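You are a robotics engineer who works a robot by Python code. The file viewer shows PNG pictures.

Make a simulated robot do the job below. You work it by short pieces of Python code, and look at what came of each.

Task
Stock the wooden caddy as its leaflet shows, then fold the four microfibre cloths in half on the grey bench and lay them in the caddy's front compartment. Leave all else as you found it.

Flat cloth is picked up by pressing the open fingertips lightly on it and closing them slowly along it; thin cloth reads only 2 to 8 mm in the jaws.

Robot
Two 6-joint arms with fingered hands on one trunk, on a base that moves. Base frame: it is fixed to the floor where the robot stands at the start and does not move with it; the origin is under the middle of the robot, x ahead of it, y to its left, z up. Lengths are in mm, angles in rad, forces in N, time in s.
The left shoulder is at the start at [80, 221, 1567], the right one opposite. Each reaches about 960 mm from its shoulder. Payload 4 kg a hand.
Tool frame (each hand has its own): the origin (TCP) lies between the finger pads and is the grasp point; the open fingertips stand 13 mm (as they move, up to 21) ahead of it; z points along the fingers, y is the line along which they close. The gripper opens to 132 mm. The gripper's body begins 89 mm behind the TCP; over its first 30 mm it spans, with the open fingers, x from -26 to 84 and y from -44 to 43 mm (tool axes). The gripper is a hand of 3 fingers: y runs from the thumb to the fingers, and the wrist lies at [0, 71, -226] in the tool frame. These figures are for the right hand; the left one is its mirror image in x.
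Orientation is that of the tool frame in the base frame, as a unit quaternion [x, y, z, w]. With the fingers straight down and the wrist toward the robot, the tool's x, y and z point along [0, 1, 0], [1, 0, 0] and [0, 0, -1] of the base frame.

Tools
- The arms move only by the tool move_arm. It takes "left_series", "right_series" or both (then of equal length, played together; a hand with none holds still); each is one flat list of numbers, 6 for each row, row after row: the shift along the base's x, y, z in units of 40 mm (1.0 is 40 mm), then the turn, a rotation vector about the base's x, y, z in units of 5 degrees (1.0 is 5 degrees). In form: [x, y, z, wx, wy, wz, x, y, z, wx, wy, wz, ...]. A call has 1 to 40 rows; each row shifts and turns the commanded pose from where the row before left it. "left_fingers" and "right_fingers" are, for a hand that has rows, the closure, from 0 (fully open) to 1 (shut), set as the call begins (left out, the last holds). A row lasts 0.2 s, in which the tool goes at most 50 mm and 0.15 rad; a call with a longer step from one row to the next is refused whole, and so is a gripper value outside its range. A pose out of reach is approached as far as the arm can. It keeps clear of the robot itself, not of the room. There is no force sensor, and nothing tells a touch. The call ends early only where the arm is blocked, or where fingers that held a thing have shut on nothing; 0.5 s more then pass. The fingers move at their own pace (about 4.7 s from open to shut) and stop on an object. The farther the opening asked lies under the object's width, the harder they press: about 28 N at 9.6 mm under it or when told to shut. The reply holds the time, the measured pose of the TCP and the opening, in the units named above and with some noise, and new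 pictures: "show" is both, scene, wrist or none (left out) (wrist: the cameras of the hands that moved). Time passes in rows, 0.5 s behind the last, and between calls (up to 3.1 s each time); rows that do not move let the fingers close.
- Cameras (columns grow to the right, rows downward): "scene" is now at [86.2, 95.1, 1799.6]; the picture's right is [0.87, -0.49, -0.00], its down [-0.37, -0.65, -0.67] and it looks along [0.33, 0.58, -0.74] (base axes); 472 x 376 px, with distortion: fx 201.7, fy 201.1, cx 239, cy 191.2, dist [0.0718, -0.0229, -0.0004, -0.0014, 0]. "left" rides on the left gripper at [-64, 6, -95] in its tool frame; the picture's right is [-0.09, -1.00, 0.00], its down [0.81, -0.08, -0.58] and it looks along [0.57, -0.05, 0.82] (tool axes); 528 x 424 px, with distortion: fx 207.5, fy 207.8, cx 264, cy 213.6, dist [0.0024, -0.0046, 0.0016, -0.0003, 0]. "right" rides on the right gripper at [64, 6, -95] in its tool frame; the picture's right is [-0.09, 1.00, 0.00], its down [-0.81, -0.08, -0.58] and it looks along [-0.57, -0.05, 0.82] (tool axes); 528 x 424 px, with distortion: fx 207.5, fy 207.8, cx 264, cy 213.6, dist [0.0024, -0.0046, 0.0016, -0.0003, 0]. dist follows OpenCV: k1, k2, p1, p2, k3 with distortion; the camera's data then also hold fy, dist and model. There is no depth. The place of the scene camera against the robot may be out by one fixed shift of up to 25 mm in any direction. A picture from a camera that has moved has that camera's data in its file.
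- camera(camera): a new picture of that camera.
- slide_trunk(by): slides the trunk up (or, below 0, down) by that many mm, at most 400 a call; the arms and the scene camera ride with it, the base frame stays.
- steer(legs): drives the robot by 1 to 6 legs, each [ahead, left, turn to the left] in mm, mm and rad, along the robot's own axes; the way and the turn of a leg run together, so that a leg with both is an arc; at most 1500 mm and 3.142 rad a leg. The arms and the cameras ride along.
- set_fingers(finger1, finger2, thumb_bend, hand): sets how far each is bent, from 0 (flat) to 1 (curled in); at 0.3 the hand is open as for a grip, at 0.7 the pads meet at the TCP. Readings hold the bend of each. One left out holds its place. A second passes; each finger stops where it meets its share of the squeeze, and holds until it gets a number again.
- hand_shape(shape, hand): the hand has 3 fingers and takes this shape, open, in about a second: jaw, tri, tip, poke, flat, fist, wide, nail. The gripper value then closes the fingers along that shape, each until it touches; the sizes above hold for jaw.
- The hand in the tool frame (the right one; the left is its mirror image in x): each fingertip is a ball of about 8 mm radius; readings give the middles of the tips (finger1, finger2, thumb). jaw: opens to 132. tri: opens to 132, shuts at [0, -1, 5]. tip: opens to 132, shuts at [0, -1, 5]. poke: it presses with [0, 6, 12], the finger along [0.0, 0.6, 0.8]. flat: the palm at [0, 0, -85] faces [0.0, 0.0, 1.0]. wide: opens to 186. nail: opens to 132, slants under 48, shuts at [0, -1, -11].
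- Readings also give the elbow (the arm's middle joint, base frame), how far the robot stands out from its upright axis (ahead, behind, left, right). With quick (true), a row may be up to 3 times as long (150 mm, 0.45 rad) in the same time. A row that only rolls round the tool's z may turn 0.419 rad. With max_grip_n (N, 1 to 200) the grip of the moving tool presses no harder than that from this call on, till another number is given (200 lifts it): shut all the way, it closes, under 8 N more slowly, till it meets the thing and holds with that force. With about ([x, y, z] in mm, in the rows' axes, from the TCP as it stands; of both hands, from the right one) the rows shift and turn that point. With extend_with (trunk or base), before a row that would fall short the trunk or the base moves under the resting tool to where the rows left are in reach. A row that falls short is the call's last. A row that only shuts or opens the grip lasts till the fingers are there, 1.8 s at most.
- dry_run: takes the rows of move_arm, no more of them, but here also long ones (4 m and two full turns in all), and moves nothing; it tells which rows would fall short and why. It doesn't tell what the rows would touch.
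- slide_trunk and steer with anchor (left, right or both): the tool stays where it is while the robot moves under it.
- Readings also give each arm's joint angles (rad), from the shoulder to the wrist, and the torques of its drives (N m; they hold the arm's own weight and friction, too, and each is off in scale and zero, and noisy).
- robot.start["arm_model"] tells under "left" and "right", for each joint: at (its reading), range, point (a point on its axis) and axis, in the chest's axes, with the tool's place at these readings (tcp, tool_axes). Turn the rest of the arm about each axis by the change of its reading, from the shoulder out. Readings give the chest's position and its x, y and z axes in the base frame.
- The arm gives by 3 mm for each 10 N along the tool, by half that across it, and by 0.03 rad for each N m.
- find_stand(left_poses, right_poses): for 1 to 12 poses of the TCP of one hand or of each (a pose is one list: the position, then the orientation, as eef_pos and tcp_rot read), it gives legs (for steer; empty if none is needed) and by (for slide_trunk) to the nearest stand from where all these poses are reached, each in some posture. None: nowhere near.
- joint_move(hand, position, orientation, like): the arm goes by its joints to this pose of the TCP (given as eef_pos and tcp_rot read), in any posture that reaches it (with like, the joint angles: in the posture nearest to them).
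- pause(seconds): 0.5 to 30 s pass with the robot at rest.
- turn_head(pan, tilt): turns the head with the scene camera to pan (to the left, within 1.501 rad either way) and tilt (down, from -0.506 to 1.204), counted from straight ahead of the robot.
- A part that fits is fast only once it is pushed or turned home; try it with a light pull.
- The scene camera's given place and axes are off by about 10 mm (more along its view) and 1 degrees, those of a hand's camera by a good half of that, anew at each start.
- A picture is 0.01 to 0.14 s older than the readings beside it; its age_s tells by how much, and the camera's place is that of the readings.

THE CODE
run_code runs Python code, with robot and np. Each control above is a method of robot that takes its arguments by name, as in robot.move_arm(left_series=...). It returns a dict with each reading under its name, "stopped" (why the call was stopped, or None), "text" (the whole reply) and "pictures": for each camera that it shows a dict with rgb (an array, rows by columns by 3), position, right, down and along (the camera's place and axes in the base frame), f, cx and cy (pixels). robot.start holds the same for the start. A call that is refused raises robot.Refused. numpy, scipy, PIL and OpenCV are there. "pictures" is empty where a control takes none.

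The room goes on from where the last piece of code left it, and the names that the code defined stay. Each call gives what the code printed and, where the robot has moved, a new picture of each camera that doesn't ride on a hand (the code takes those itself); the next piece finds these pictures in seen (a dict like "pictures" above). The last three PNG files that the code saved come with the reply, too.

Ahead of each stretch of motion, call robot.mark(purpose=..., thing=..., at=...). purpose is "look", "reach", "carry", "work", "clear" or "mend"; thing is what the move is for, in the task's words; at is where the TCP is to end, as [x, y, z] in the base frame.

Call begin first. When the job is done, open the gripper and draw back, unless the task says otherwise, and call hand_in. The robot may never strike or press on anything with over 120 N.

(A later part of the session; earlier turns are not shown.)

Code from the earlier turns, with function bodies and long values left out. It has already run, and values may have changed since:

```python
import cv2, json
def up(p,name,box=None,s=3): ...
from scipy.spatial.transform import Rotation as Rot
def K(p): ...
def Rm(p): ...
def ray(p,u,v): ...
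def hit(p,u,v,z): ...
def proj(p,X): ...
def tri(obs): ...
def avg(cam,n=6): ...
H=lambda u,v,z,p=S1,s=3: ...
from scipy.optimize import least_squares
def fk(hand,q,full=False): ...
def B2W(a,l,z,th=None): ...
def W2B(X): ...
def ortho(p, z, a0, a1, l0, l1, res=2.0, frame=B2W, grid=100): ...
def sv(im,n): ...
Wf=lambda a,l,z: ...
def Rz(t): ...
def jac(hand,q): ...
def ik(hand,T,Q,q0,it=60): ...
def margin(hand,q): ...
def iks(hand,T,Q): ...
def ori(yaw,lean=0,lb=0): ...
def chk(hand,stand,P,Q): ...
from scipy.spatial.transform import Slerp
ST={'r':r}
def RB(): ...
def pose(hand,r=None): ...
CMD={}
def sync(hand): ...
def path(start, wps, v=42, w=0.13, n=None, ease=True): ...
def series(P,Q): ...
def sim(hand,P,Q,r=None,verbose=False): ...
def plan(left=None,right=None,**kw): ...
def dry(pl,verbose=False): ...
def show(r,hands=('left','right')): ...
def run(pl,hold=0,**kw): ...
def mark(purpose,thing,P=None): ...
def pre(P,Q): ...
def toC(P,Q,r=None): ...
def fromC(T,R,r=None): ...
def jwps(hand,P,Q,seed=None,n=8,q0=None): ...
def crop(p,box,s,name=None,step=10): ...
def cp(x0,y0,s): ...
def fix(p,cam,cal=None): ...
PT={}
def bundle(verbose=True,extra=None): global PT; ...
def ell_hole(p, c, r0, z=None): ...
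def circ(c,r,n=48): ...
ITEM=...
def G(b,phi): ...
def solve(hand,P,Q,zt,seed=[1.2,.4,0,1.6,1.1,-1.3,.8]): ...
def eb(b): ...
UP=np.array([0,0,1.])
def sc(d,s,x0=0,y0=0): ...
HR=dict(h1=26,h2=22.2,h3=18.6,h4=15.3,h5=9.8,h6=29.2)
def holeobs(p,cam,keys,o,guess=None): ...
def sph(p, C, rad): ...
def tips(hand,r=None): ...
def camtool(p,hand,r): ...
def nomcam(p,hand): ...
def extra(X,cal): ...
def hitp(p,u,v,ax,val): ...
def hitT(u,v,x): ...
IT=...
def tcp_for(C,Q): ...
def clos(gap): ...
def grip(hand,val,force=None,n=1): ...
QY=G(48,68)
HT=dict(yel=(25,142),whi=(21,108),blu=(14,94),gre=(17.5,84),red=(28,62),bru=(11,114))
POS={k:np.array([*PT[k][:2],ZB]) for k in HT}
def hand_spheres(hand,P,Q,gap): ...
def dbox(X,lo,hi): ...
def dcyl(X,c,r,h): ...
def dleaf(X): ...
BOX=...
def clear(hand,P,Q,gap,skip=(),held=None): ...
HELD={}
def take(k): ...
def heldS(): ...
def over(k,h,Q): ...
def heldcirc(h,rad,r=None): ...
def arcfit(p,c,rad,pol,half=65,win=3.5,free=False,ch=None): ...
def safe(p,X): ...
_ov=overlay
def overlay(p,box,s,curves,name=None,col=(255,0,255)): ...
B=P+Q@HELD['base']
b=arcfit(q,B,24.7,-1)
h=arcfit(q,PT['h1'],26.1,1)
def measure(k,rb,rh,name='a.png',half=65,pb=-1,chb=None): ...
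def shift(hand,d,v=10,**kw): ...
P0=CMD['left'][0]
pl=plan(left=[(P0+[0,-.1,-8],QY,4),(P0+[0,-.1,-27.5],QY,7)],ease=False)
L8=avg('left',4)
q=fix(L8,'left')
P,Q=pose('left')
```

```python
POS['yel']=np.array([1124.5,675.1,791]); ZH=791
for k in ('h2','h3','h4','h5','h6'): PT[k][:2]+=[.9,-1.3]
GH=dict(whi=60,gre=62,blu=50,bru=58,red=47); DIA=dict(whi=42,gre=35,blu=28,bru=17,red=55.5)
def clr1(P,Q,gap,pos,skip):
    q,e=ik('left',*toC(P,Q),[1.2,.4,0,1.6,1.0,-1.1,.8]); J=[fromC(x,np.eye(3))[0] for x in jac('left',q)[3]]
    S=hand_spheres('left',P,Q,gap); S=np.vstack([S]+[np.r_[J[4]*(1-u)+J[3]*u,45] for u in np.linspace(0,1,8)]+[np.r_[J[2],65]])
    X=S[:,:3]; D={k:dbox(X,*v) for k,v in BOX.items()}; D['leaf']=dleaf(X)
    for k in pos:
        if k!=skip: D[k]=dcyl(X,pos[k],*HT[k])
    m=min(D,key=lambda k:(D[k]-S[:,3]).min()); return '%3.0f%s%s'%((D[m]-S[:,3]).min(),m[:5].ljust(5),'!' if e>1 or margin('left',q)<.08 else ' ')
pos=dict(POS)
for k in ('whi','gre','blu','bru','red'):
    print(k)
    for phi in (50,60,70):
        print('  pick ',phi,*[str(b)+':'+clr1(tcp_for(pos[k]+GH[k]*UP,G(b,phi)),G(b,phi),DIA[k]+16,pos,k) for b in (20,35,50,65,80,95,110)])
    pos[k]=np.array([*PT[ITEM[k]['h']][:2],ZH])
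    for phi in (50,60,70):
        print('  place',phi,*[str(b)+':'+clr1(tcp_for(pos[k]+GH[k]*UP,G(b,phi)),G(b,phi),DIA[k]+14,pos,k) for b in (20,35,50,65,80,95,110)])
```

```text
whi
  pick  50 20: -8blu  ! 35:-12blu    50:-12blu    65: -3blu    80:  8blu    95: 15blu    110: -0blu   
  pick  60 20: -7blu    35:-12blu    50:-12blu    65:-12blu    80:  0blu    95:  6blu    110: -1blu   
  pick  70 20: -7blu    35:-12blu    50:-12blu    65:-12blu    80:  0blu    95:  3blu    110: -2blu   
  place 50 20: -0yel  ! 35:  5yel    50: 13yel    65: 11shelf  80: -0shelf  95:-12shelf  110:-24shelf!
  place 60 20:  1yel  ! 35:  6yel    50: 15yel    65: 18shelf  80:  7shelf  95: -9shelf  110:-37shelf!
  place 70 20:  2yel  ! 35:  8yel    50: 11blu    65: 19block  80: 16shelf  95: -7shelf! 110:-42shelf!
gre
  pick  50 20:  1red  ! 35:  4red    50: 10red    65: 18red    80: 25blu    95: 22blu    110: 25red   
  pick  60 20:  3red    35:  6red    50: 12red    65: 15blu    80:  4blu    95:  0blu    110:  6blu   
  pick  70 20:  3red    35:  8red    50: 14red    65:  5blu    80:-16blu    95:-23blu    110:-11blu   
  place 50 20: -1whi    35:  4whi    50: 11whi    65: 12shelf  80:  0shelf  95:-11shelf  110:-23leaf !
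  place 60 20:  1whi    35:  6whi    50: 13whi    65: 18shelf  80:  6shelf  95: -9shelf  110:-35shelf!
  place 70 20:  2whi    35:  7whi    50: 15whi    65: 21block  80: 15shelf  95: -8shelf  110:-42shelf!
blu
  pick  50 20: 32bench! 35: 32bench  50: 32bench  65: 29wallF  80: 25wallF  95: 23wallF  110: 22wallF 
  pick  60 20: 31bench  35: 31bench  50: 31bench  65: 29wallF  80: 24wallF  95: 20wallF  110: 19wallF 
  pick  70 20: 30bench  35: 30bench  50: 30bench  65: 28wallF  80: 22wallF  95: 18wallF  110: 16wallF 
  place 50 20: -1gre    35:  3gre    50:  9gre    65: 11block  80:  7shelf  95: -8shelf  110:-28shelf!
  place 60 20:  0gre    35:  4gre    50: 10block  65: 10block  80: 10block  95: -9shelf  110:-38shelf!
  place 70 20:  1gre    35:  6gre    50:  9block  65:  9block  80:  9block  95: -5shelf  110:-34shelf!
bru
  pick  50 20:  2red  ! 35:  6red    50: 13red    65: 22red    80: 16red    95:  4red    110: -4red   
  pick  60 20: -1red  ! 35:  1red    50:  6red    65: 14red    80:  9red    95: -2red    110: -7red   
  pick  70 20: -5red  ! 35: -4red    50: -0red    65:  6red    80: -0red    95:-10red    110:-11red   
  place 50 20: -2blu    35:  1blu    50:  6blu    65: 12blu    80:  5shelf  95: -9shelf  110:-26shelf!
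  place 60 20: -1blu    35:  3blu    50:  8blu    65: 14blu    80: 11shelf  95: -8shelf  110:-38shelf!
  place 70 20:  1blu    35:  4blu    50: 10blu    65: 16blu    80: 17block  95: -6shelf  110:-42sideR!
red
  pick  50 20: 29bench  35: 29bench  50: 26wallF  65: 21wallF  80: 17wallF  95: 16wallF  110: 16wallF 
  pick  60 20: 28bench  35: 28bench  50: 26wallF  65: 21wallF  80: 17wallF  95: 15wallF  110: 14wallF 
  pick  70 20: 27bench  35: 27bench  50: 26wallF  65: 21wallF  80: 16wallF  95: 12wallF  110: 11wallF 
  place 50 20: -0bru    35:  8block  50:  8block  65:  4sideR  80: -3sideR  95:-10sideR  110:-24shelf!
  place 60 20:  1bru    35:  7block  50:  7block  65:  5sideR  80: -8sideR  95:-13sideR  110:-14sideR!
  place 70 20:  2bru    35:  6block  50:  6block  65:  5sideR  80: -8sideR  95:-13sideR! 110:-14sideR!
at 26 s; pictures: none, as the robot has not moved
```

```python
QW=G(92,55); Pg=tcp_for(POS['whi']+60*UP,QW); Ppre=Pg-18*eb(92)+50*UP
P0=CMD['left'][0]
pl=plan(left=[(P0-45*eb(48)+18*UP,QY,25),((950,545,925),G(72,60)),(Ppre+[12,2,28],QW),(Ppre,QW,25)]); res,_=sim('left',*pl['left']); clear('left',*pl['left'],60)
clear('left',*path((Ppre,QW),[(Pg,QW,10)]),58)
mark('clear','yellow bottle',P0-45*eb(48)+18*UP)
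r=grip('left',clos(60))
mark('reach','white bottle',Pg)
r=run(pl)
L9=avg('left',6); q=fix(L9,'left')
IT['whi']=[(20.9,0),(20.9,78),(11.5,89),(11.5,107.5)]
overlay(q,(100,20,480,380),3,[circ(POS[k]+h*UP,r_) for k in ('whi','gre','blu','red','bru','yel') for r_,h in IT[k]],'a.png');
```

```text
left rows 12 err 0.2 margin 0.40 step 0.24 elbow z 886 end q [ 1.03 -0.05  2.14  0.05 -0.98  1.94]
{'yel': (4, 1, 'finger'), 'whi': (12, 9, 'finger'), 'shelf': (21, 0, 'finger')}
{'whi': (8, 2, 'finger'), 'blu': (9, 7, 'hand'), 'wallF': (29, 7, 'finger')}
t 27.1 stopped None chest z 1262.4
left [1121.64  672.54  873.5 ] err [-0.18  0.76 -1.04] rot err [-0.03  0.08  0.09] gap 59.4 q [ 1.15  0.89  0.52  1.33 -0.85  0.28] tq [ 0.13 22.01  7.54  0.73  0.   -0.53]
[[-12.3, 37.8, 5.5], [12.1, 37.1, 5.4], [0.6, -39.1, 3.0]]
t 30.7 stopped None chest z 1262.4
left [845.35 471.62 893.9 ] err [ 0.26  1.16 -1.39] rot err [-0.12 -0.18  0.01] gap 59.5 q [ 1.04 -0.05  2.15  0.07 -0.98  1.94] tq [-0.32  6.87  7.62 -0.16  0.87 -0.45]
at 31 s; pictures: scene, a.png
```

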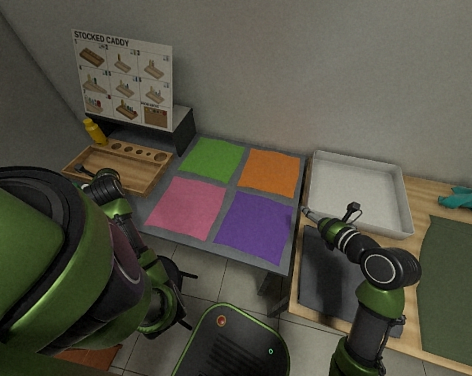

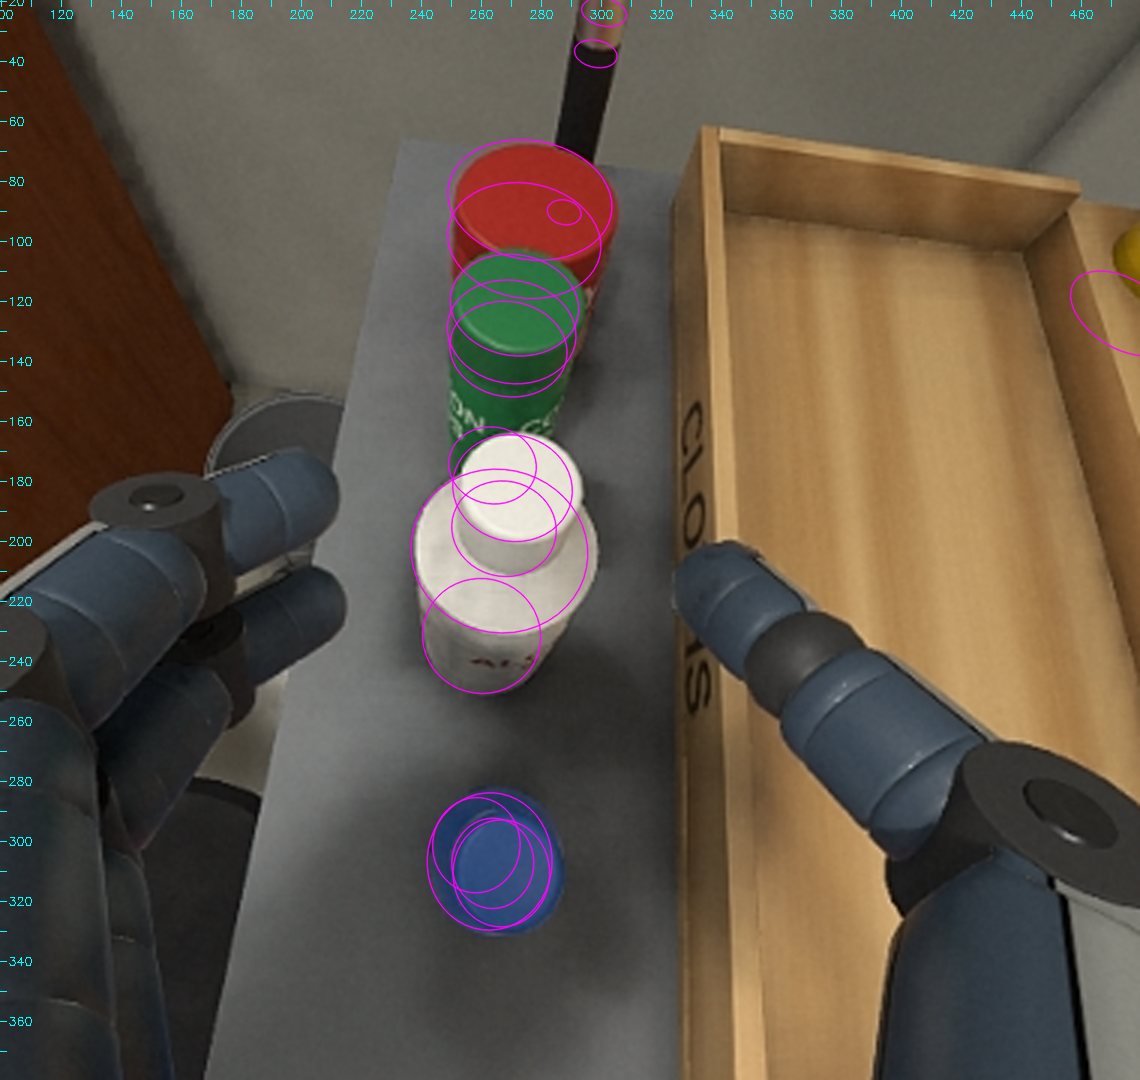

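```python
c=arcfit(q,POS['whi']+78*UP+[1.3,0,0],21,0,half=130,win=2); print(c)
c2=arcfit(q,POS['whi']+[1.3,0,0],20.9,0,half=60,win=2); print(c2)
POS['whi'][:2]=(c[0][:2]+c2[0][:2])/2
POS['blu'][:2]+=[1.5,-.5]; POS['gre'][:2]+=[.8,0]; POS['red'][:2]+=[1.6,-1.5]; POS['bru'][:2]+=[-1,0]
Pg=tcp_for(POS['whi']+60*UP,QW); e=pose('left')[0]-CMD['left'][0]
pl=plan(left=[(Pg-[0.2,1,-1],QW,16)]); clear('left',*pl['left'],58)
r=run(pl)
r=grip('left',1.0,12)
L10=avg('left',6); q=fix(L10,'left')
overlay(q,(170,80,380,340),4,[circ(POS[k]+h*UP,r_) for k in ('whi',) for r_,h in IT[k]],'a.png');
print(arcfit(q,POS['whi'],20.9,-1,half=65,win=2),POS['whi'])
```

```text
(array([845.91, 491.6 , 861.  ]), 21, 0.35513241744321256)
(array([845.65, 491.25, 783.  ]), 20.9, 0.08312401083201633)
{'whi': (8, 5, 'finger'), 'blu': (10, 5, 'hand'), 'wallF': (29, 5, 'finger')}
t 32.1 stopped None chest z 1262.4
left [845.31 488.32 845.9 ] err [-0.38  1.17 -0.39] rot err [-0.12 -0.18  0.01] gap 59.5 q [ 1.07 -0.06  2.01  0.11 -0.83  1.88] tq [-0.32  6.03  7.74 -0.14  0.9  -0.42]
t 33.8 stopped None chest z 1262.4
left [845.68 488.16 845.4 ] err [-0.02  1.01 -0.89] rot err [-0.15 -0.13 -0.07] gap 38.1 q [ 1.07 -0.06  2.01  0.11 -0.83  1.88] tq [ 0.4   6.65  8.81 -0.06  0.87 -0.52]
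[[-12.4, 27.7, 4.4], [12.1, 25.7, 5.1], [0.2, -27.1, 2.6]]
(array([845.15, 490.92, 783.  ]), 20.9, 0.004146265810221668) [845.78 491.43 783.  ]
at 34 s; pictures: scene, a.png
```

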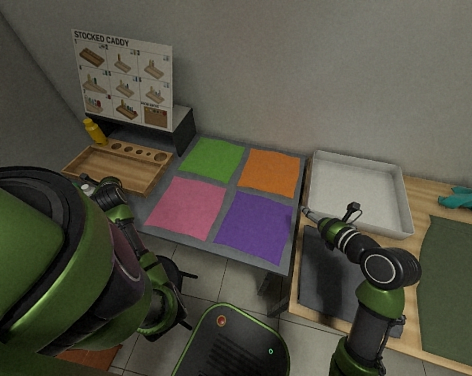

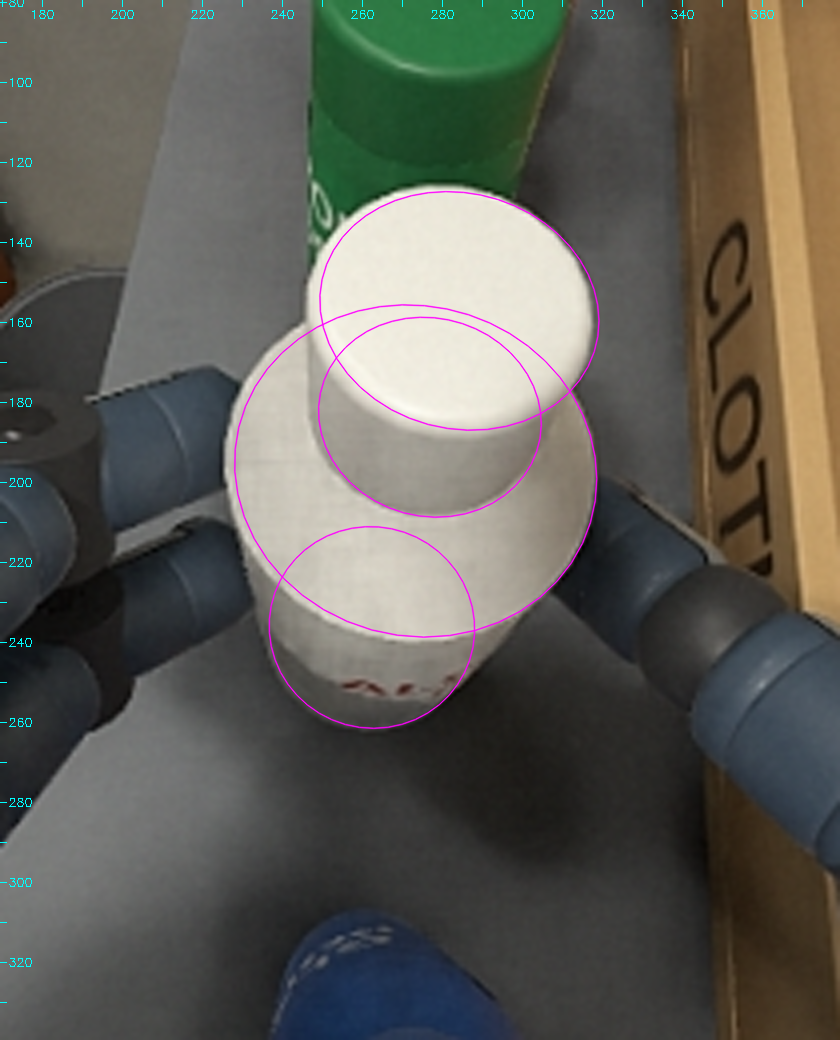

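```python
POS['whi'][:2]=[845.2,491]; take('whi')
QW2=G(58,55)
def carry(k,Q2,name,hover=8,mid=None,gap=40):
    P0,Q0=CMD['left']; Pt=over(k,hover+1.2,Q2)-[.3,.7,0]; Pd=over(k,-21,Q2)
    Qm=Slerp([0,1],Rot.from_matrix([Q0,Q2]))(.55).as_matrix()
    mid=(P0+Pt)/2*[1,1,0]+[-20,0,P0[2]+72] if mid is None else mid
    pl=plan(left=[(P0+[2,0,48],Q0,25),(mid,Qm),(Pt+[-32,-16,22],Q2),(Pt,Q2,20)]); res,_=sim('left',*pl['left']); clear('left',*pl['left'],gap,skip=[k,'bench'],held=heldS())
    mark('carry',name,Pd); return pl
pl=carry('whi',QW2,'white bottle into the second hole',gap=38)
```

```text
left rows 13 err 0.0 margin 0.46 step 0.15 elbow z 886 end q [ 1.02  0.67  1.07  0.76 -0.87  1.14]
{'block': (9, 13, 'held'), 'blu': (10, 0, 'hand'), 'shelf': (13, 13, 'finger'), 'yel': (20, 13, 'finger'), 'leaf': (25, 13, 'finger'), 'gre': (26, 4, 'held'), 'wallF': (32, 4, 'held')}
at 34 s; pictures: none, as the robot has not moved
```

```python
r=run(pl)
off=measure('whi',20.9,22.5)
```

```text
t 36.8 stopped None chest z 1262.4
left [1122.6   602.24  882.3 ] err [-0.13  1.1  -1.25] rot err [-0.11  0.22 -0.01] gap 37.1 q [ 1.02  0.66  1.09  0.75 -0.89  1.15] tq [-0.33 20.57  8.58  0.56  0.73 -0.58]
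pred base [1123.52  604.95  819.9 ] base (array([1123.89,  604.21,  819.9 ]), 20.9, 0.0023148734524371735) hole (array([1124.28,  604.74,  811.96]), 22.5, 0.07486345415765366) offset [ 0.38  0.53 -7.94]
at 37 s; pictures: scene, a.png
```

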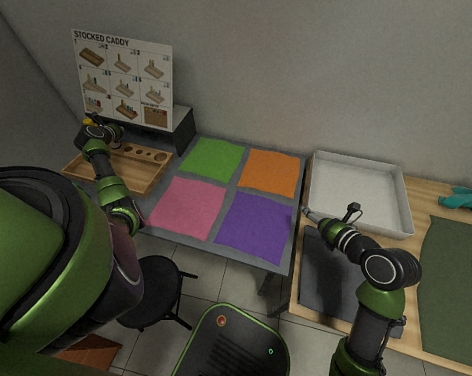

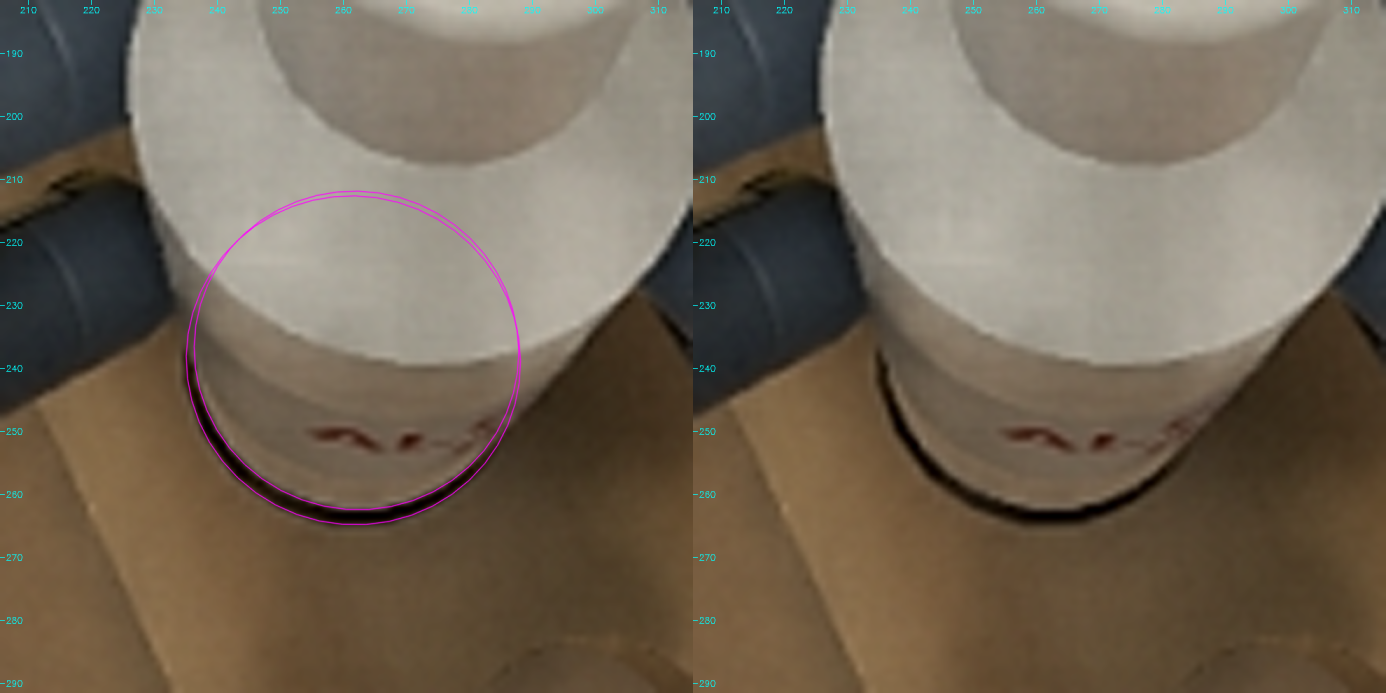

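```python
def insert(k,off,extra=1.5):
    P0,Q0=CMD['left']; d=np.array([off[0],off[1],0]); h=-off[2]
    pl=plan(left=[(P0+d-(h-3.5)*UP,Q0,5),(P0+d-(h+4)*UP,Q0,4),(P0+d-(h+21+extra)*UP,Q0,7)],ease=False)
    r=run(pl); p=avg('left',4); q=fix(p,'left'); P,Q=pose('left'); print('base',P+Q@HELD['base'])
    overlay(q,(160,60,440,340),3.5,[heldcirc(h,r_) for r_,h in IT[k][1:]]+[circ(PT[j],HR[j]) for j in HR],'a.png'); return r
r=insert('whi',off)
```

```text
t 38.5 stopped None chest z 1262.5
left [1123.28  602.81  853.2 ] err [0.18 1.15 0.1 ] rot err [0.03 0.1  0.06] gap 37.1 q [ 1.02  0.66  1.    0.81 -0.82  1.06] tq [-0.36 18.07  7.17  0.45  0.3  -0.33]
base [1124.33  605.68  790.81]
at 38 s; pictures: scene, a.png
```

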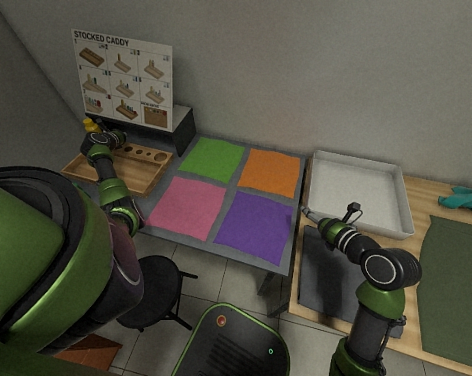

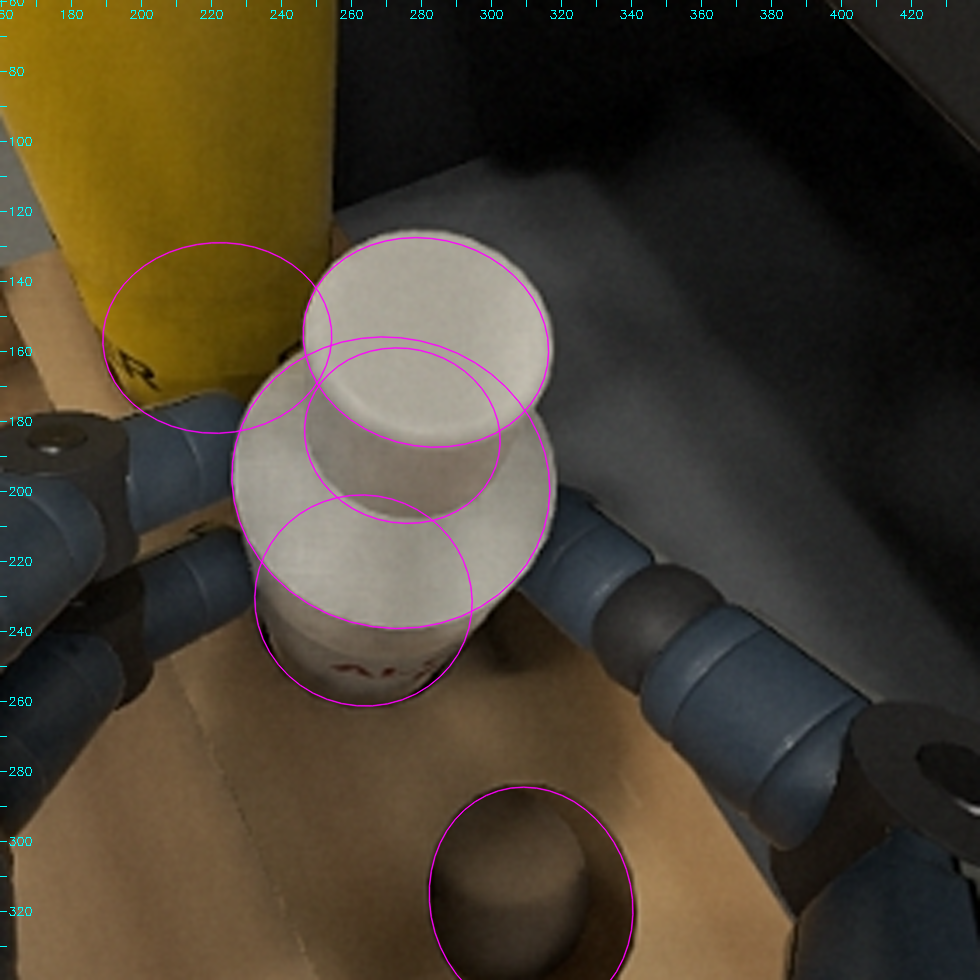

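```python
def onward(kprev,nameprev,bprev,gopen,k,name,b,phi,gh,gap,go=True,back=20,upp=42):
    POS[kprev]=np.array([*PT[ITEM[kprev]['h']][:2],ZH])
    Qn=G(b,phi); Pg=tcp_for(POS[k]+gh*UP,Qn); Ppre=Pg-back*eb(b)+upp*UP
    P0,Q0=CMD['left']; P1=P0-42*eb(bprev)+22*UP
    mid=(P1+Ppre)/2; mid[2]=max(P1[2],Ppre[2])+32
    pl=plan(left=[(P1,Q0,25),(mid,Slerp([0,1],Rot.from_matrix([Q0,Qn]))(.5).as_matrix()),(Ppre+[14,-6,22],Qn),(Ppre,Qn,22)]); res,_=sim('left',*pl['left']); clear('left',*pl['left'],max(gopen,gap))
    clear('left',*path((Ppre,Qn),[(Pg,Qn,10)]),gap)
    ST['next']=(k,Qn,gh,gap)
    def do():
        mark('clear',nameprev,P1); grip('left',clos(gopen))
        mark('reach',name,Pg); r=run(pl,left_fingers=clos(gap))
        ST['L']=avg('left',6); q=fix(ST['L'],'left')
        overlay(q,(100,20,480,380),3,[circ(POS[j]+h*UP,r_) for j in IT for r_,h in IT[j] if POS[j][0]<1000],'a.png'); return q
    return do
do=onward('whi','white bottle',58,54,'gre','green tube',62,55,56,54)
```

```text
left rows 11 err 0.2 margin 0.43 step 0.15 elbow z 894 end q [ 1.44  0.1   1.93  0.88 -1.32  1.12]
{'whi': (1, 1, 'finger'), 'gre': (18, 11, 'finger'), 'yel': (19, 0, 'finger'), 'block': (20, 0, 'finger'), 'shelf': (21, 1, 'finger')}
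{'gre': (10, 6, 'finger'), 'red': (16, 6, 'finger'), 'blu': (23, 6, 'hand'), 'wallF': (34, 6, 'finger')}
at 38 s; pictures: none, as the robot has not moved
```

```python
def onward(kprev,nameprev,bprev,gopen,k,name,b,phi,gh,gap,back=20,upp=42,hi=32):
    POS[kprev]=np.array([*PT[ITEM[kprev]['h']][:2],ZH])
    Qn=G(b,phi); Pg=tcp_for(POS[k]+gh*UP,Qn); Ppre=Pg-back*eb(b)+upp*UP
    P0,Q0=CMD['left']; d=-42*eb(bprev)+22*UP; P1=P0+d
    mid=(P1+Ppre)/2; mid[2]=max(P1[2],Ppre[2])+hi
    pl=plan(left=[(P0+d*.6,Q0,22),(P1,Q0,30),(mid,Slerp([0,1],Rot.from_matrix([Q0,Qn]))(.5).as_matrix()),(Ppre+[8,-8,22],Qn),(Ppre,Qn,22)]); res,_=sim('left',*pl['left']); clear('left',*pl['left'],min(gopen,gap)); clear('left',*pl['left'],max(gopen,gap))
    clear('left',*path((Ppre,Qn),[(Pg,Qn,10)]),gap)
    ST['next']=(k,Qn,gh,gap)
    def do():
        mark('clear',nameprev,P1); grip('left',clos(gopen))
        mark('reach',name,Pg); r=run(pl,left_fingers=clos(gap))
        ST['L']=avg('left',6); q=fix(ST['L'],'left')
        overlay(q,(100,20,480,380),3,[circ(POS[j]+h*UP,r_) for j in IT for r_,h in IT[j] if POS[j][0]<1000],'a.png'); return q
    return do
do=onward('whi','white bottle',58,56,'gre','green tube',62,55,56,56)
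q=do()
print(arcfit(q,POS['gre'],17.3,0,half=60,win=2.5),arcfit(q,POS['gre']+83*UP,17.3,0,half=180,win=2.5),POS['gre'])
```

```text
left rows 11 err 0.1 margin 0.43 step 0.15 elbow z 894 end q [ 1.44  0.1   1.93  0.88 -1.32  1.12]
{'whi': (6, 1, 'finger'), 'yel': (19, 0, 'finger'), 'gre': (19, 11, 'finger'), 'block': (20, 0, 'finger'), 'shelf': (21, 0, 'finger')}
{'whi': (6, 1, 'finger'), 'yel': (19, 0, 'finger'), 'gre': (19, 11, 'finger'), 'block': (20, 0, 'finger'), 'shelf': (21, 0, 'finger')}
{'gre': (11, 6, 'finger'), 'red': (16, 6, 'finger'), 'blu': (23, 6, 'hand'), 'wallF': (33, 6, 'finger')}
t 39.6 stopped None chest z 1262.4
left [1123.25  602.49  851.7 ] err [ 0.15  0.83 -1.4 ] rot err [-0.11  0.22 -0.01] gap 55.7 q [ 1.02  0.66  1.    0.81 -0.82  1.06] tq [ 0.21 19.26  8.41  0.46  0.49 -0.49]
[[-11.9, 36.2, 6.3], [12.5, 35.7, 5.1], [-0.5, -37.2, 4.4]]
t 42.3 stopped None chest z 1262.4
left [831.55 540.97 882.4 ] err [-0.3   1.24 -0.89] rot err [-0.08 -0.04  0.09] gap 55.2 q [ 1.44  0.1   1.94  0.88 -1.32  1.12] tq [ 0.15  9.66  7.58  0.58  0.61 -0.47]
(array([842.09, 559.89, 783.  ]), 17.3, 0.0891885670069089) (array([842.9, 561.3, 866. ]), 17.3, 0.17103110383245712) [842.78 560.28 783.  ]
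at 42 s; pictures: scene, a.png
```

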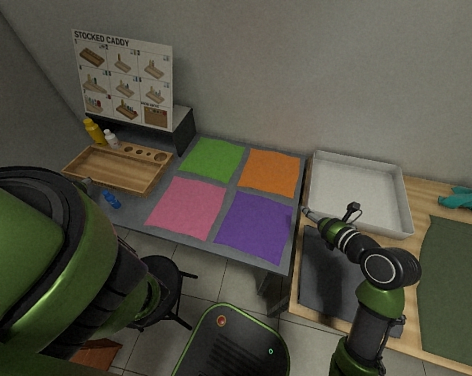

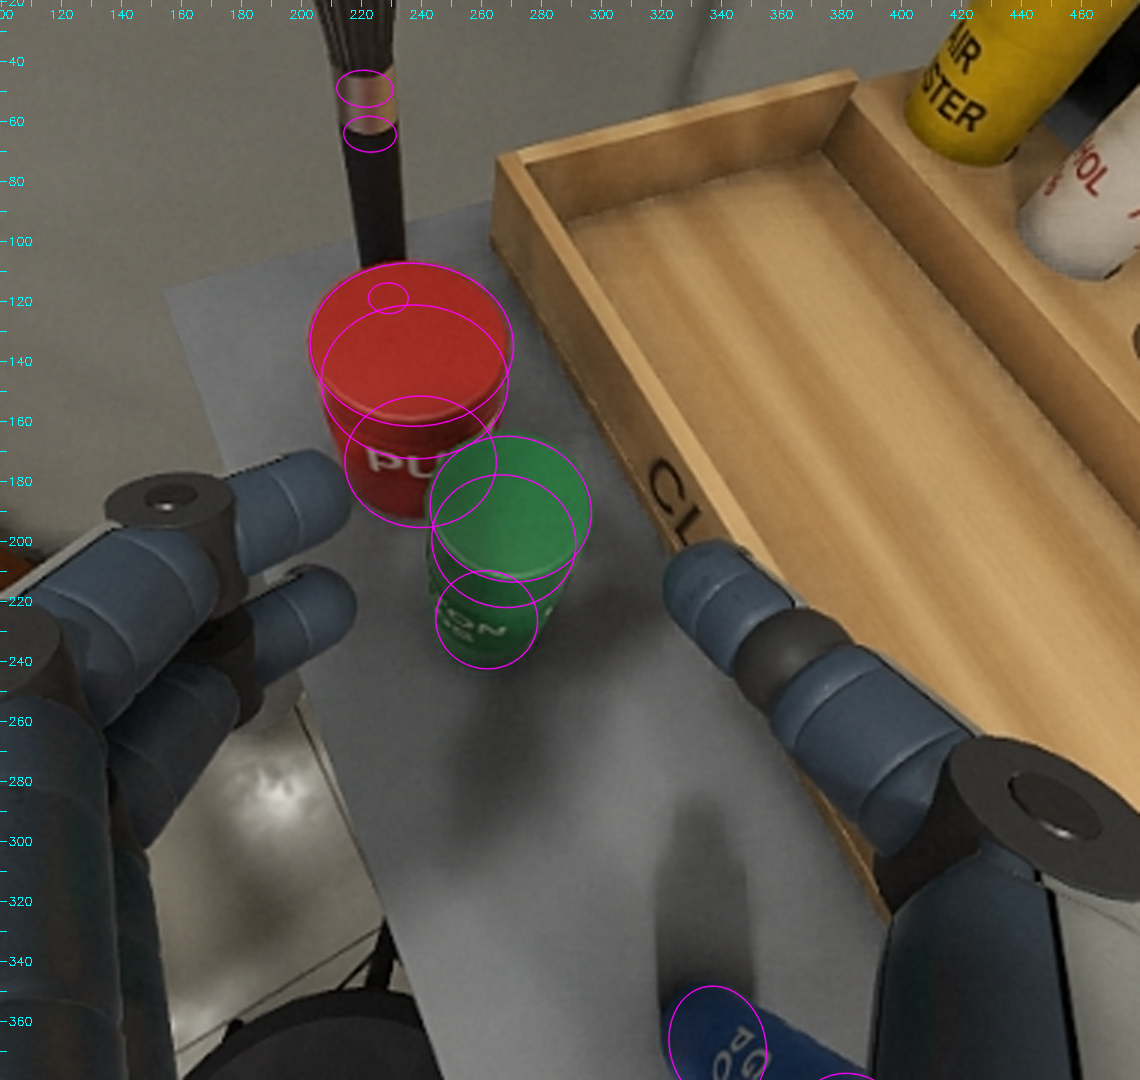

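```python
def pick(force=12,rb=None,via=None):
    k,Qn,gh,gap=ST['next']; Pg=tcp_for(POS[k]+gh*UP,Qn)-[0,1,-1]
    pl=plan(left=(via or [])+[(Pg,Qn,16)]); clear('left',*pl['left'],gap-4)
    r=run(pl,left_fingers=clos(gap-4)); r=grip('left',1.0,force)
    ST['L']=avg('left',6); q=fix(ST['L'],'left')
    overlay(q,(170,80,380,340),4,[circ(POS[k]+h*UP,r_) for r_,h in IT[k]],'a.png');
    print(arcfit(q,POS[k],IT[k][0][0],0,half=65,win=2),POS[k]); return q
POS['gre'][:2]=[842.4,560.5]; IT['gre']=[(17.5,0),(17.5,66),(17.5,83)]
q=pick()
take('gre'); QG2=G(60,55)
pl=carry('gre',QG2,'green tube into the third hole',gap=32)
```

```text
{'gre': (8, 2, 'finger'), 'red': (16, 4, 'finger'), 'blu': (23, 4, 'hand')}
t 43.5 stopped None chest z 1262.4
left [840.87 557.64 841.  ] err [ 0.01  1.03 -1.29] rot err [-0.08 -0.04  0.09] gap 52.6 q [ 1.43  0.12  1.79  0.91 -1.23  1.02] tq [ 0.03  9.25  7.72  0.77  0.54 -0.49]
t 45.1 stopped None chest z 1262.4
left [840.79 557.45 840.9 ] err [-0.07  0.85 -1.39] rot err [-0.08 -0.04  0.09] gap 31.4 q [ 1.43  0.12  1.79  0.91 -1.23  1.02] tq [ 0.01  9.8   7.93  0.68  0.46 -0.46]
[[-11.8, 24.5, 5.1], [12.0, 24.2, 4.8], [-0.3, -23.1, 3.1]]
(array([845.11, 560.94, 783.  ]), 17.5, 0.333322900613303) [842.4 560.5 783. ]
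left rows 12 err 0.0 margin 0.44 step 0.10 elbow z 895 end q [ 0.93  0.52  1.31  0.61 -0.87  1.33]
{'block': (9, 12, 'held'), 'shelf': (16, 12, 'finger'), 'red': (16, 0, 'finger'), 'whi': (19, 12, 'finger'), 'blu': (23, 0, 'hand'), 'leaf': (27, 12, 'finger'), 'wallF': (31, 4, 'held')}
at 45 s; pictures: scene, a.png
```

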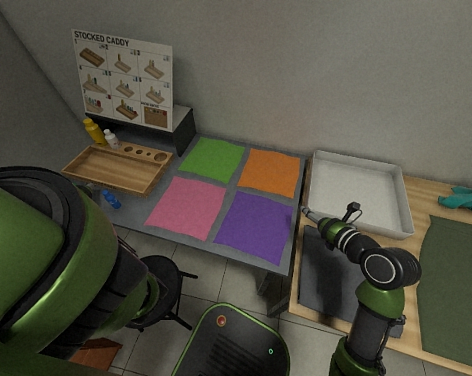

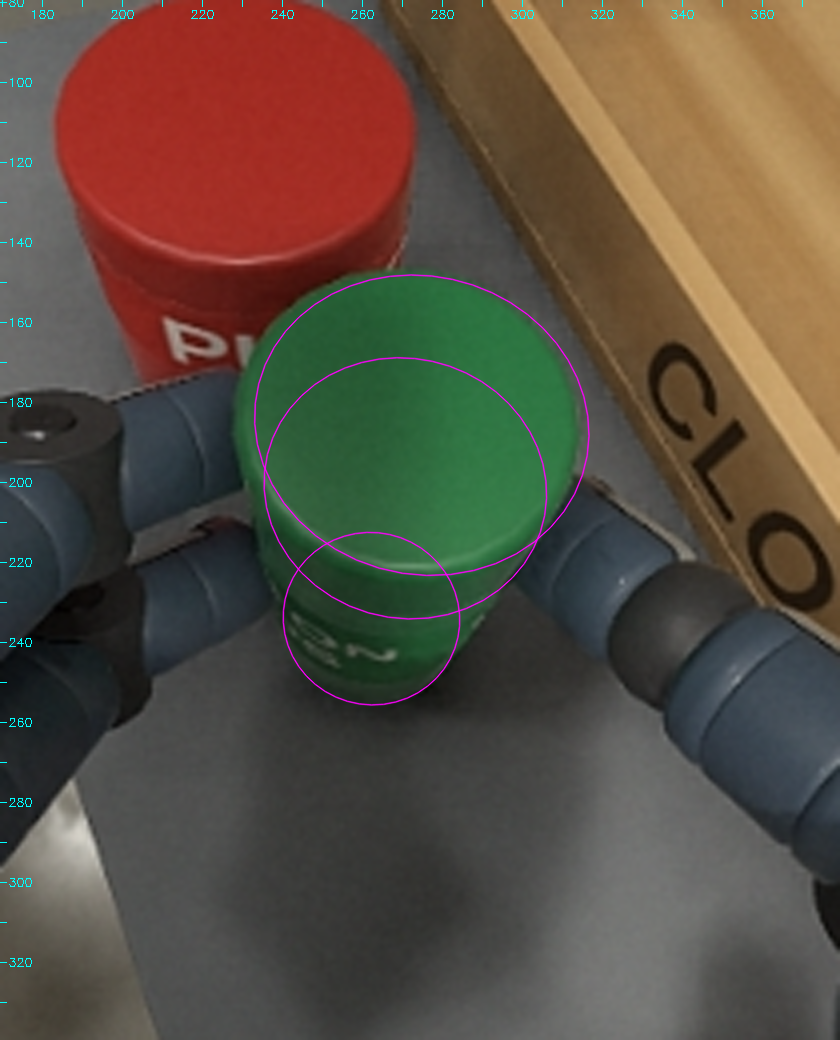

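```python
r=run(pl)
off=measure('gre',17.4,18.9,chb=[0,1,0])
```

```text
t 48.0 stopped None chest z 1262.4
left [1122.38  538.76  877.4 ] err [ 0.48  1.1  -1.66] rot err [-0.42 -0.24  0.08] gap 31.0 q [ 0.93  0.51  1.33  0.61 -0.88  1.34] tq [ 0.55 17.83  7.96  0.39  0.78 -0.54]
pred base [1124.29  541.41  819.49] base (array([1124.2 ,  541.79,  819.49]), 17.4, 0.09024655094250404) hole (array([1123.77,  541.26,  811.97]), 18.9, 0.07076330558489657) offset [-0.43 -0.53 -7.52]
at 48 s; pictures: scene, a.png
```

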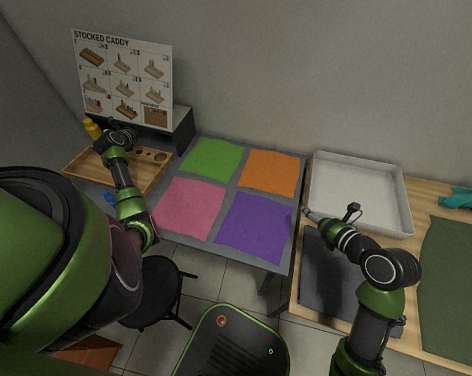

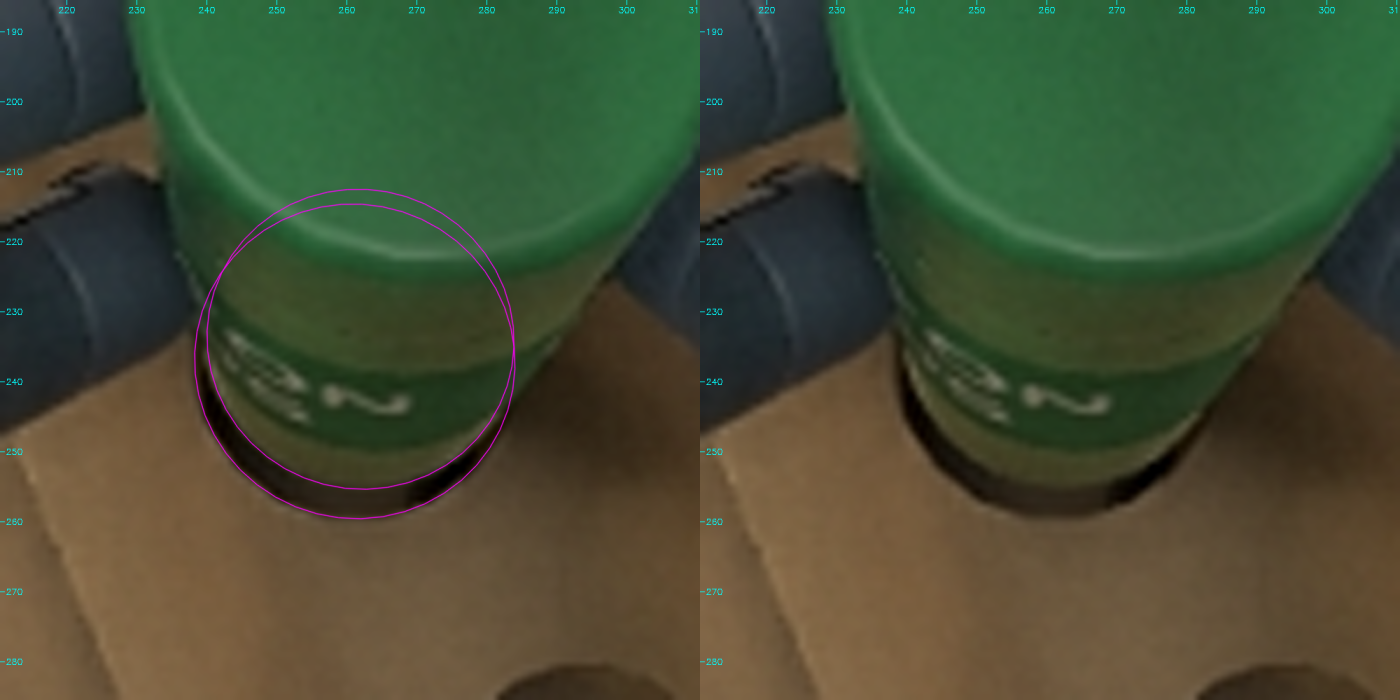

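```python
r=insert('gre',off)
do=onward('gre','green tube',60,48,'blu','blue bottle',62,62,48,48,hi=15)
```

```text
t 49.5 stopped None chest z 1262.5
left [1121.84  538.78  848.7 ] err [ 0.37  1.65 -0.34] rot err [-0.23 -0.34  0.08] gap 30.7 q [ 0.94  0.5   1.26  0.65 -0.81  1.27] tq [-0.23 15.56  6.82  0.38  0.37 -0.35]
base [1123.85  541.62  790.8 ]
left rows 11 err 0.2 margin 0.28 step 0.15 elbow z 886 end q [ 1.26 -0.29  2.23  0.84 -1.05  1.06]
{'blu': (-3, 8, 'finger'), 'gre': (7, 1, 'finger'), 'block': (16, 0, 'finger'), 'whi': (19, 0, 'finger'), 'shelf': (24, 0, 'finger')}
{'blu': (-3, 8, 'finger'), 'gre': (7, 1, 'finger'), 'block': (16, 0, 'finger'), 'whi': (19, 0, 'finger'), 'shelf': (24, 0, 'finger')}
{'blu': (10, 3, 'finger'), 'wallF': (26, 6, 'finger'), 'bench': (28, 6, 'finger')}
at 50 s; pictures: scene, a.png
```

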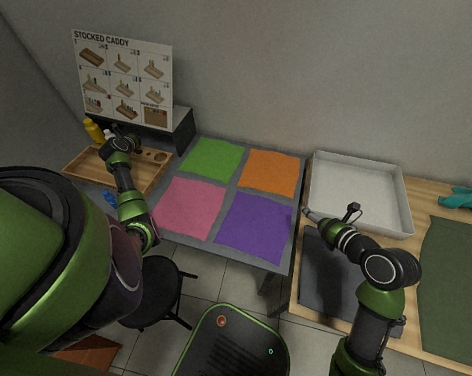

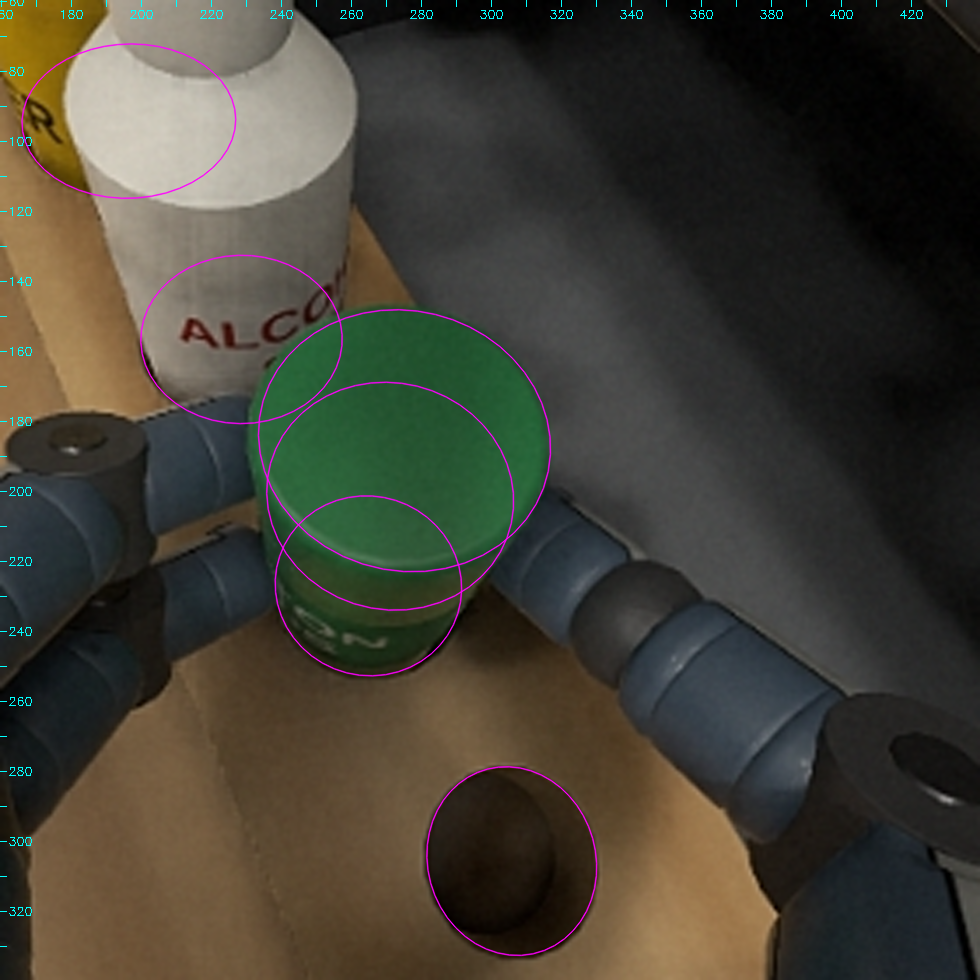

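```python
do=onward('gre','green tube',60,48,'blu','blue bottle',62,62,48,48,hi=32,upp=55,back=18)
```

```text
left rows 12 err 0.2 margin 0.25 step 0.15 elbow z 886 end q [ 1.26 -0.28  2.26  0.82 -1.08  1.1 ]
{'gre': (6, 1, 'finger'), 'block': (16, 0, 'finger'), 'blu': (16, 12, 'finger'), 'whi': (19, 0, 'finger'), 'shelf': (24, 0, 'finger')}
{'gre': (6, 1, 'finger'), 'block': (16, 0, 'finger'), 'blu': (16, 12, 'finger'), 'whi': (19, 0, 'finger'), 'shelf': (24, 0, 'finger')}
{'blu': (10, 3, 'finger'), 'wallF': (26, 7, 'finger'), 'bench': (28, 7, 'finger')}
at 50 s; pictures: none, as the robot has not moved
```

```python
q=do()
print(arcfit(q,POS['blu'],14,0,half=60,win=2.5,ch=[-1,0,1]),arcfit(q,POS['blu']+93*UP,8.7,0,half=180,win=2.5,ch=[-1,0,1]),POS['blu'])
```

```text
t 50.7 stopped None chest z 1262.4
left [1121.81  538.46  847.  ] err [ 0.35  1.34 -2.04] rot err [-0.28 -0.35  0.16] gap 47.0 q [ 0.94  0.5   1.26  0.66 -0.81  1.27] tq [ 0.24 17.12  8.39  0.34  0.62 -0.46]
[[-11.5, 31.3, 5.3], [11.7, 31.6, 4.4], [-0.3, -33.1, 4.3]]
t 53.6 stopped None chest z 1262.4
left [840.81 405.23 887.  ] err [ 0.23  1.04 -0.88] rot err [-0.18 -0.   -0.08] gap 47.4 q [ 1.27 -0.28  2.26  0.83 -1.08  1.09] tq [ 0.29  2.24  7.96  0.48  0.55 -0.44]
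(array([848.96, 423.46, 783.  ]), 14, 0.10241037509848414) (array([850.25, 425.18, 876.  ]), 8.7, 0.5770911744529408) [850.7 423.2 783. ]
at 54 s; pictures: scene, a.png
```

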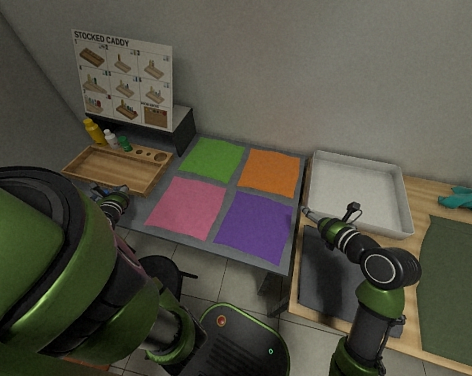

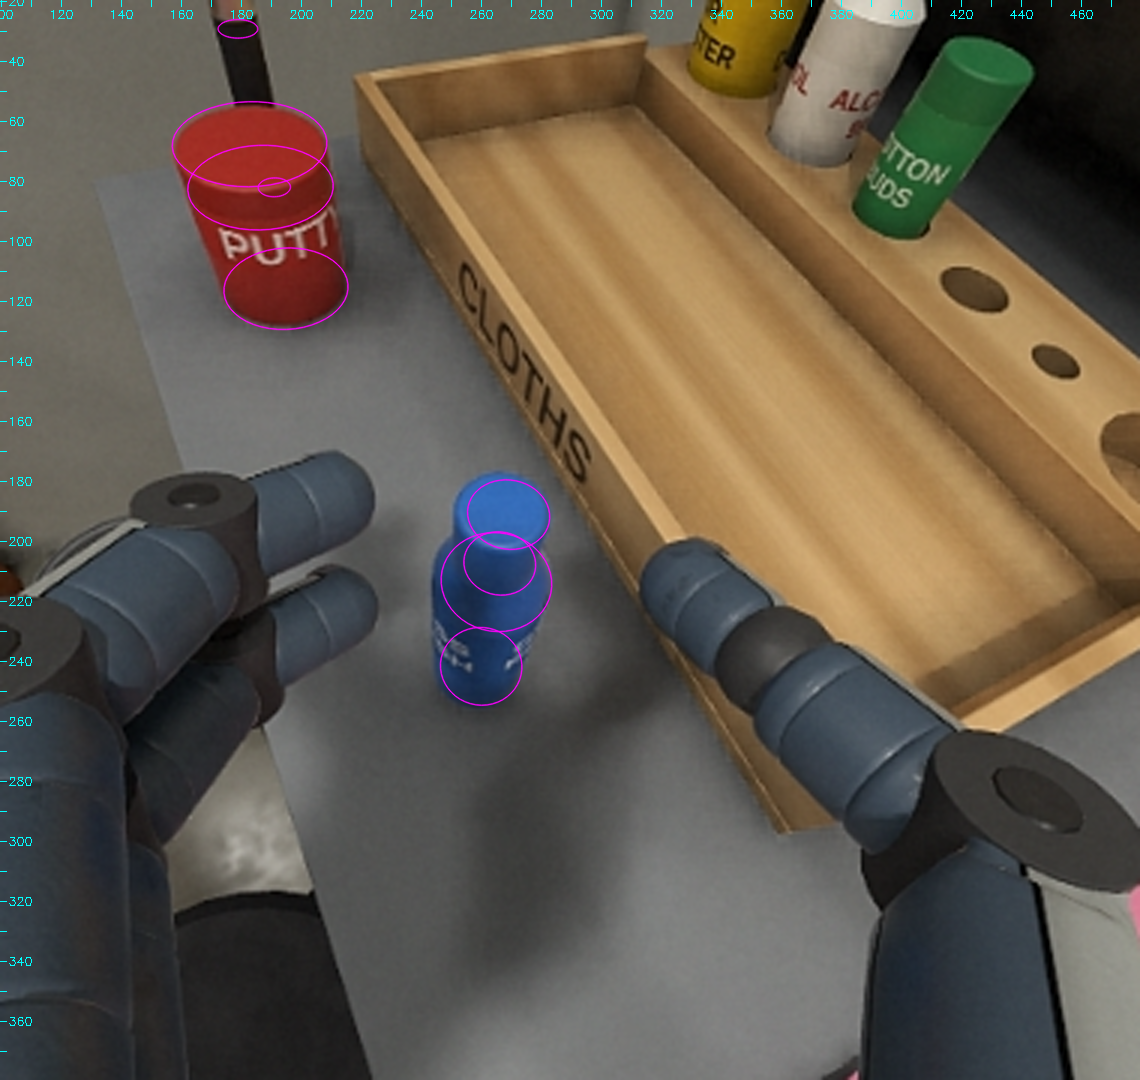

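```python
POS['blu'][:2]=[849.2,423.8]; IT['blu']=[(14,0),(14,63),(9,72),(9,94)]
q=pick(10)
take('blu'); QB2=G(62,62)
pl=carry('blu',QB2,'blue bottle into the fourth hole',gap=25,mid=np.array([960,450,895.]))
```

```text
{'blu': (7, 2, 'finger'), 'wallF': (29, 5, 'finger'), 'bench': (29, 5, 'finger')}
t 55.1 stopped None chest z 1262.4
left [847.28 419.86 832.5 ] err [-0.26  0.18 -1.38] rot err [-0.18 -0.   -0.08] gap 44.2 q [ 1.27 -0.27  2.09  0.91 -0.98  0.95] tq [ 0.52  2.97  7.83  0.64  0.56 -0.54]
t 56.8 stopped None chest z 1262.4
left [847.32 419.95 832.6 ] err [-0.22  0.27 -1.28] rot err [-0.18 -0.   -0.08] gap 25.8 q [ 1.27 -0.27  2.09  0.9  -0.98  0.95] tq [ 0.07  2.72  8.4   0.58  0.45 -0.48]
[[-11.6, 21.0, 5.5], [12.1, 19.0, 5.3], [-0.8, -19.5, 2.5]]
(array([849.15, 423.06, 783.  ]), 14, 0.06516723560910231) [849.2 423.8 783. ]
left rows 12 err 0.2 margin 0.37 step 0.11 elbow z 886 end q [ 0.83  0.36  1.46  0.48 -0.7   1.4 ]
{'block': (9, 12, 'held'), 'gre': (19, 12, 'finger'), 'shelf': (21, 12, 'finger'), 'wallF': (25, 4, 'held'), 'leaf': (34, 11, 'finger')}
at 57 s; pictures: scene, a.png
```

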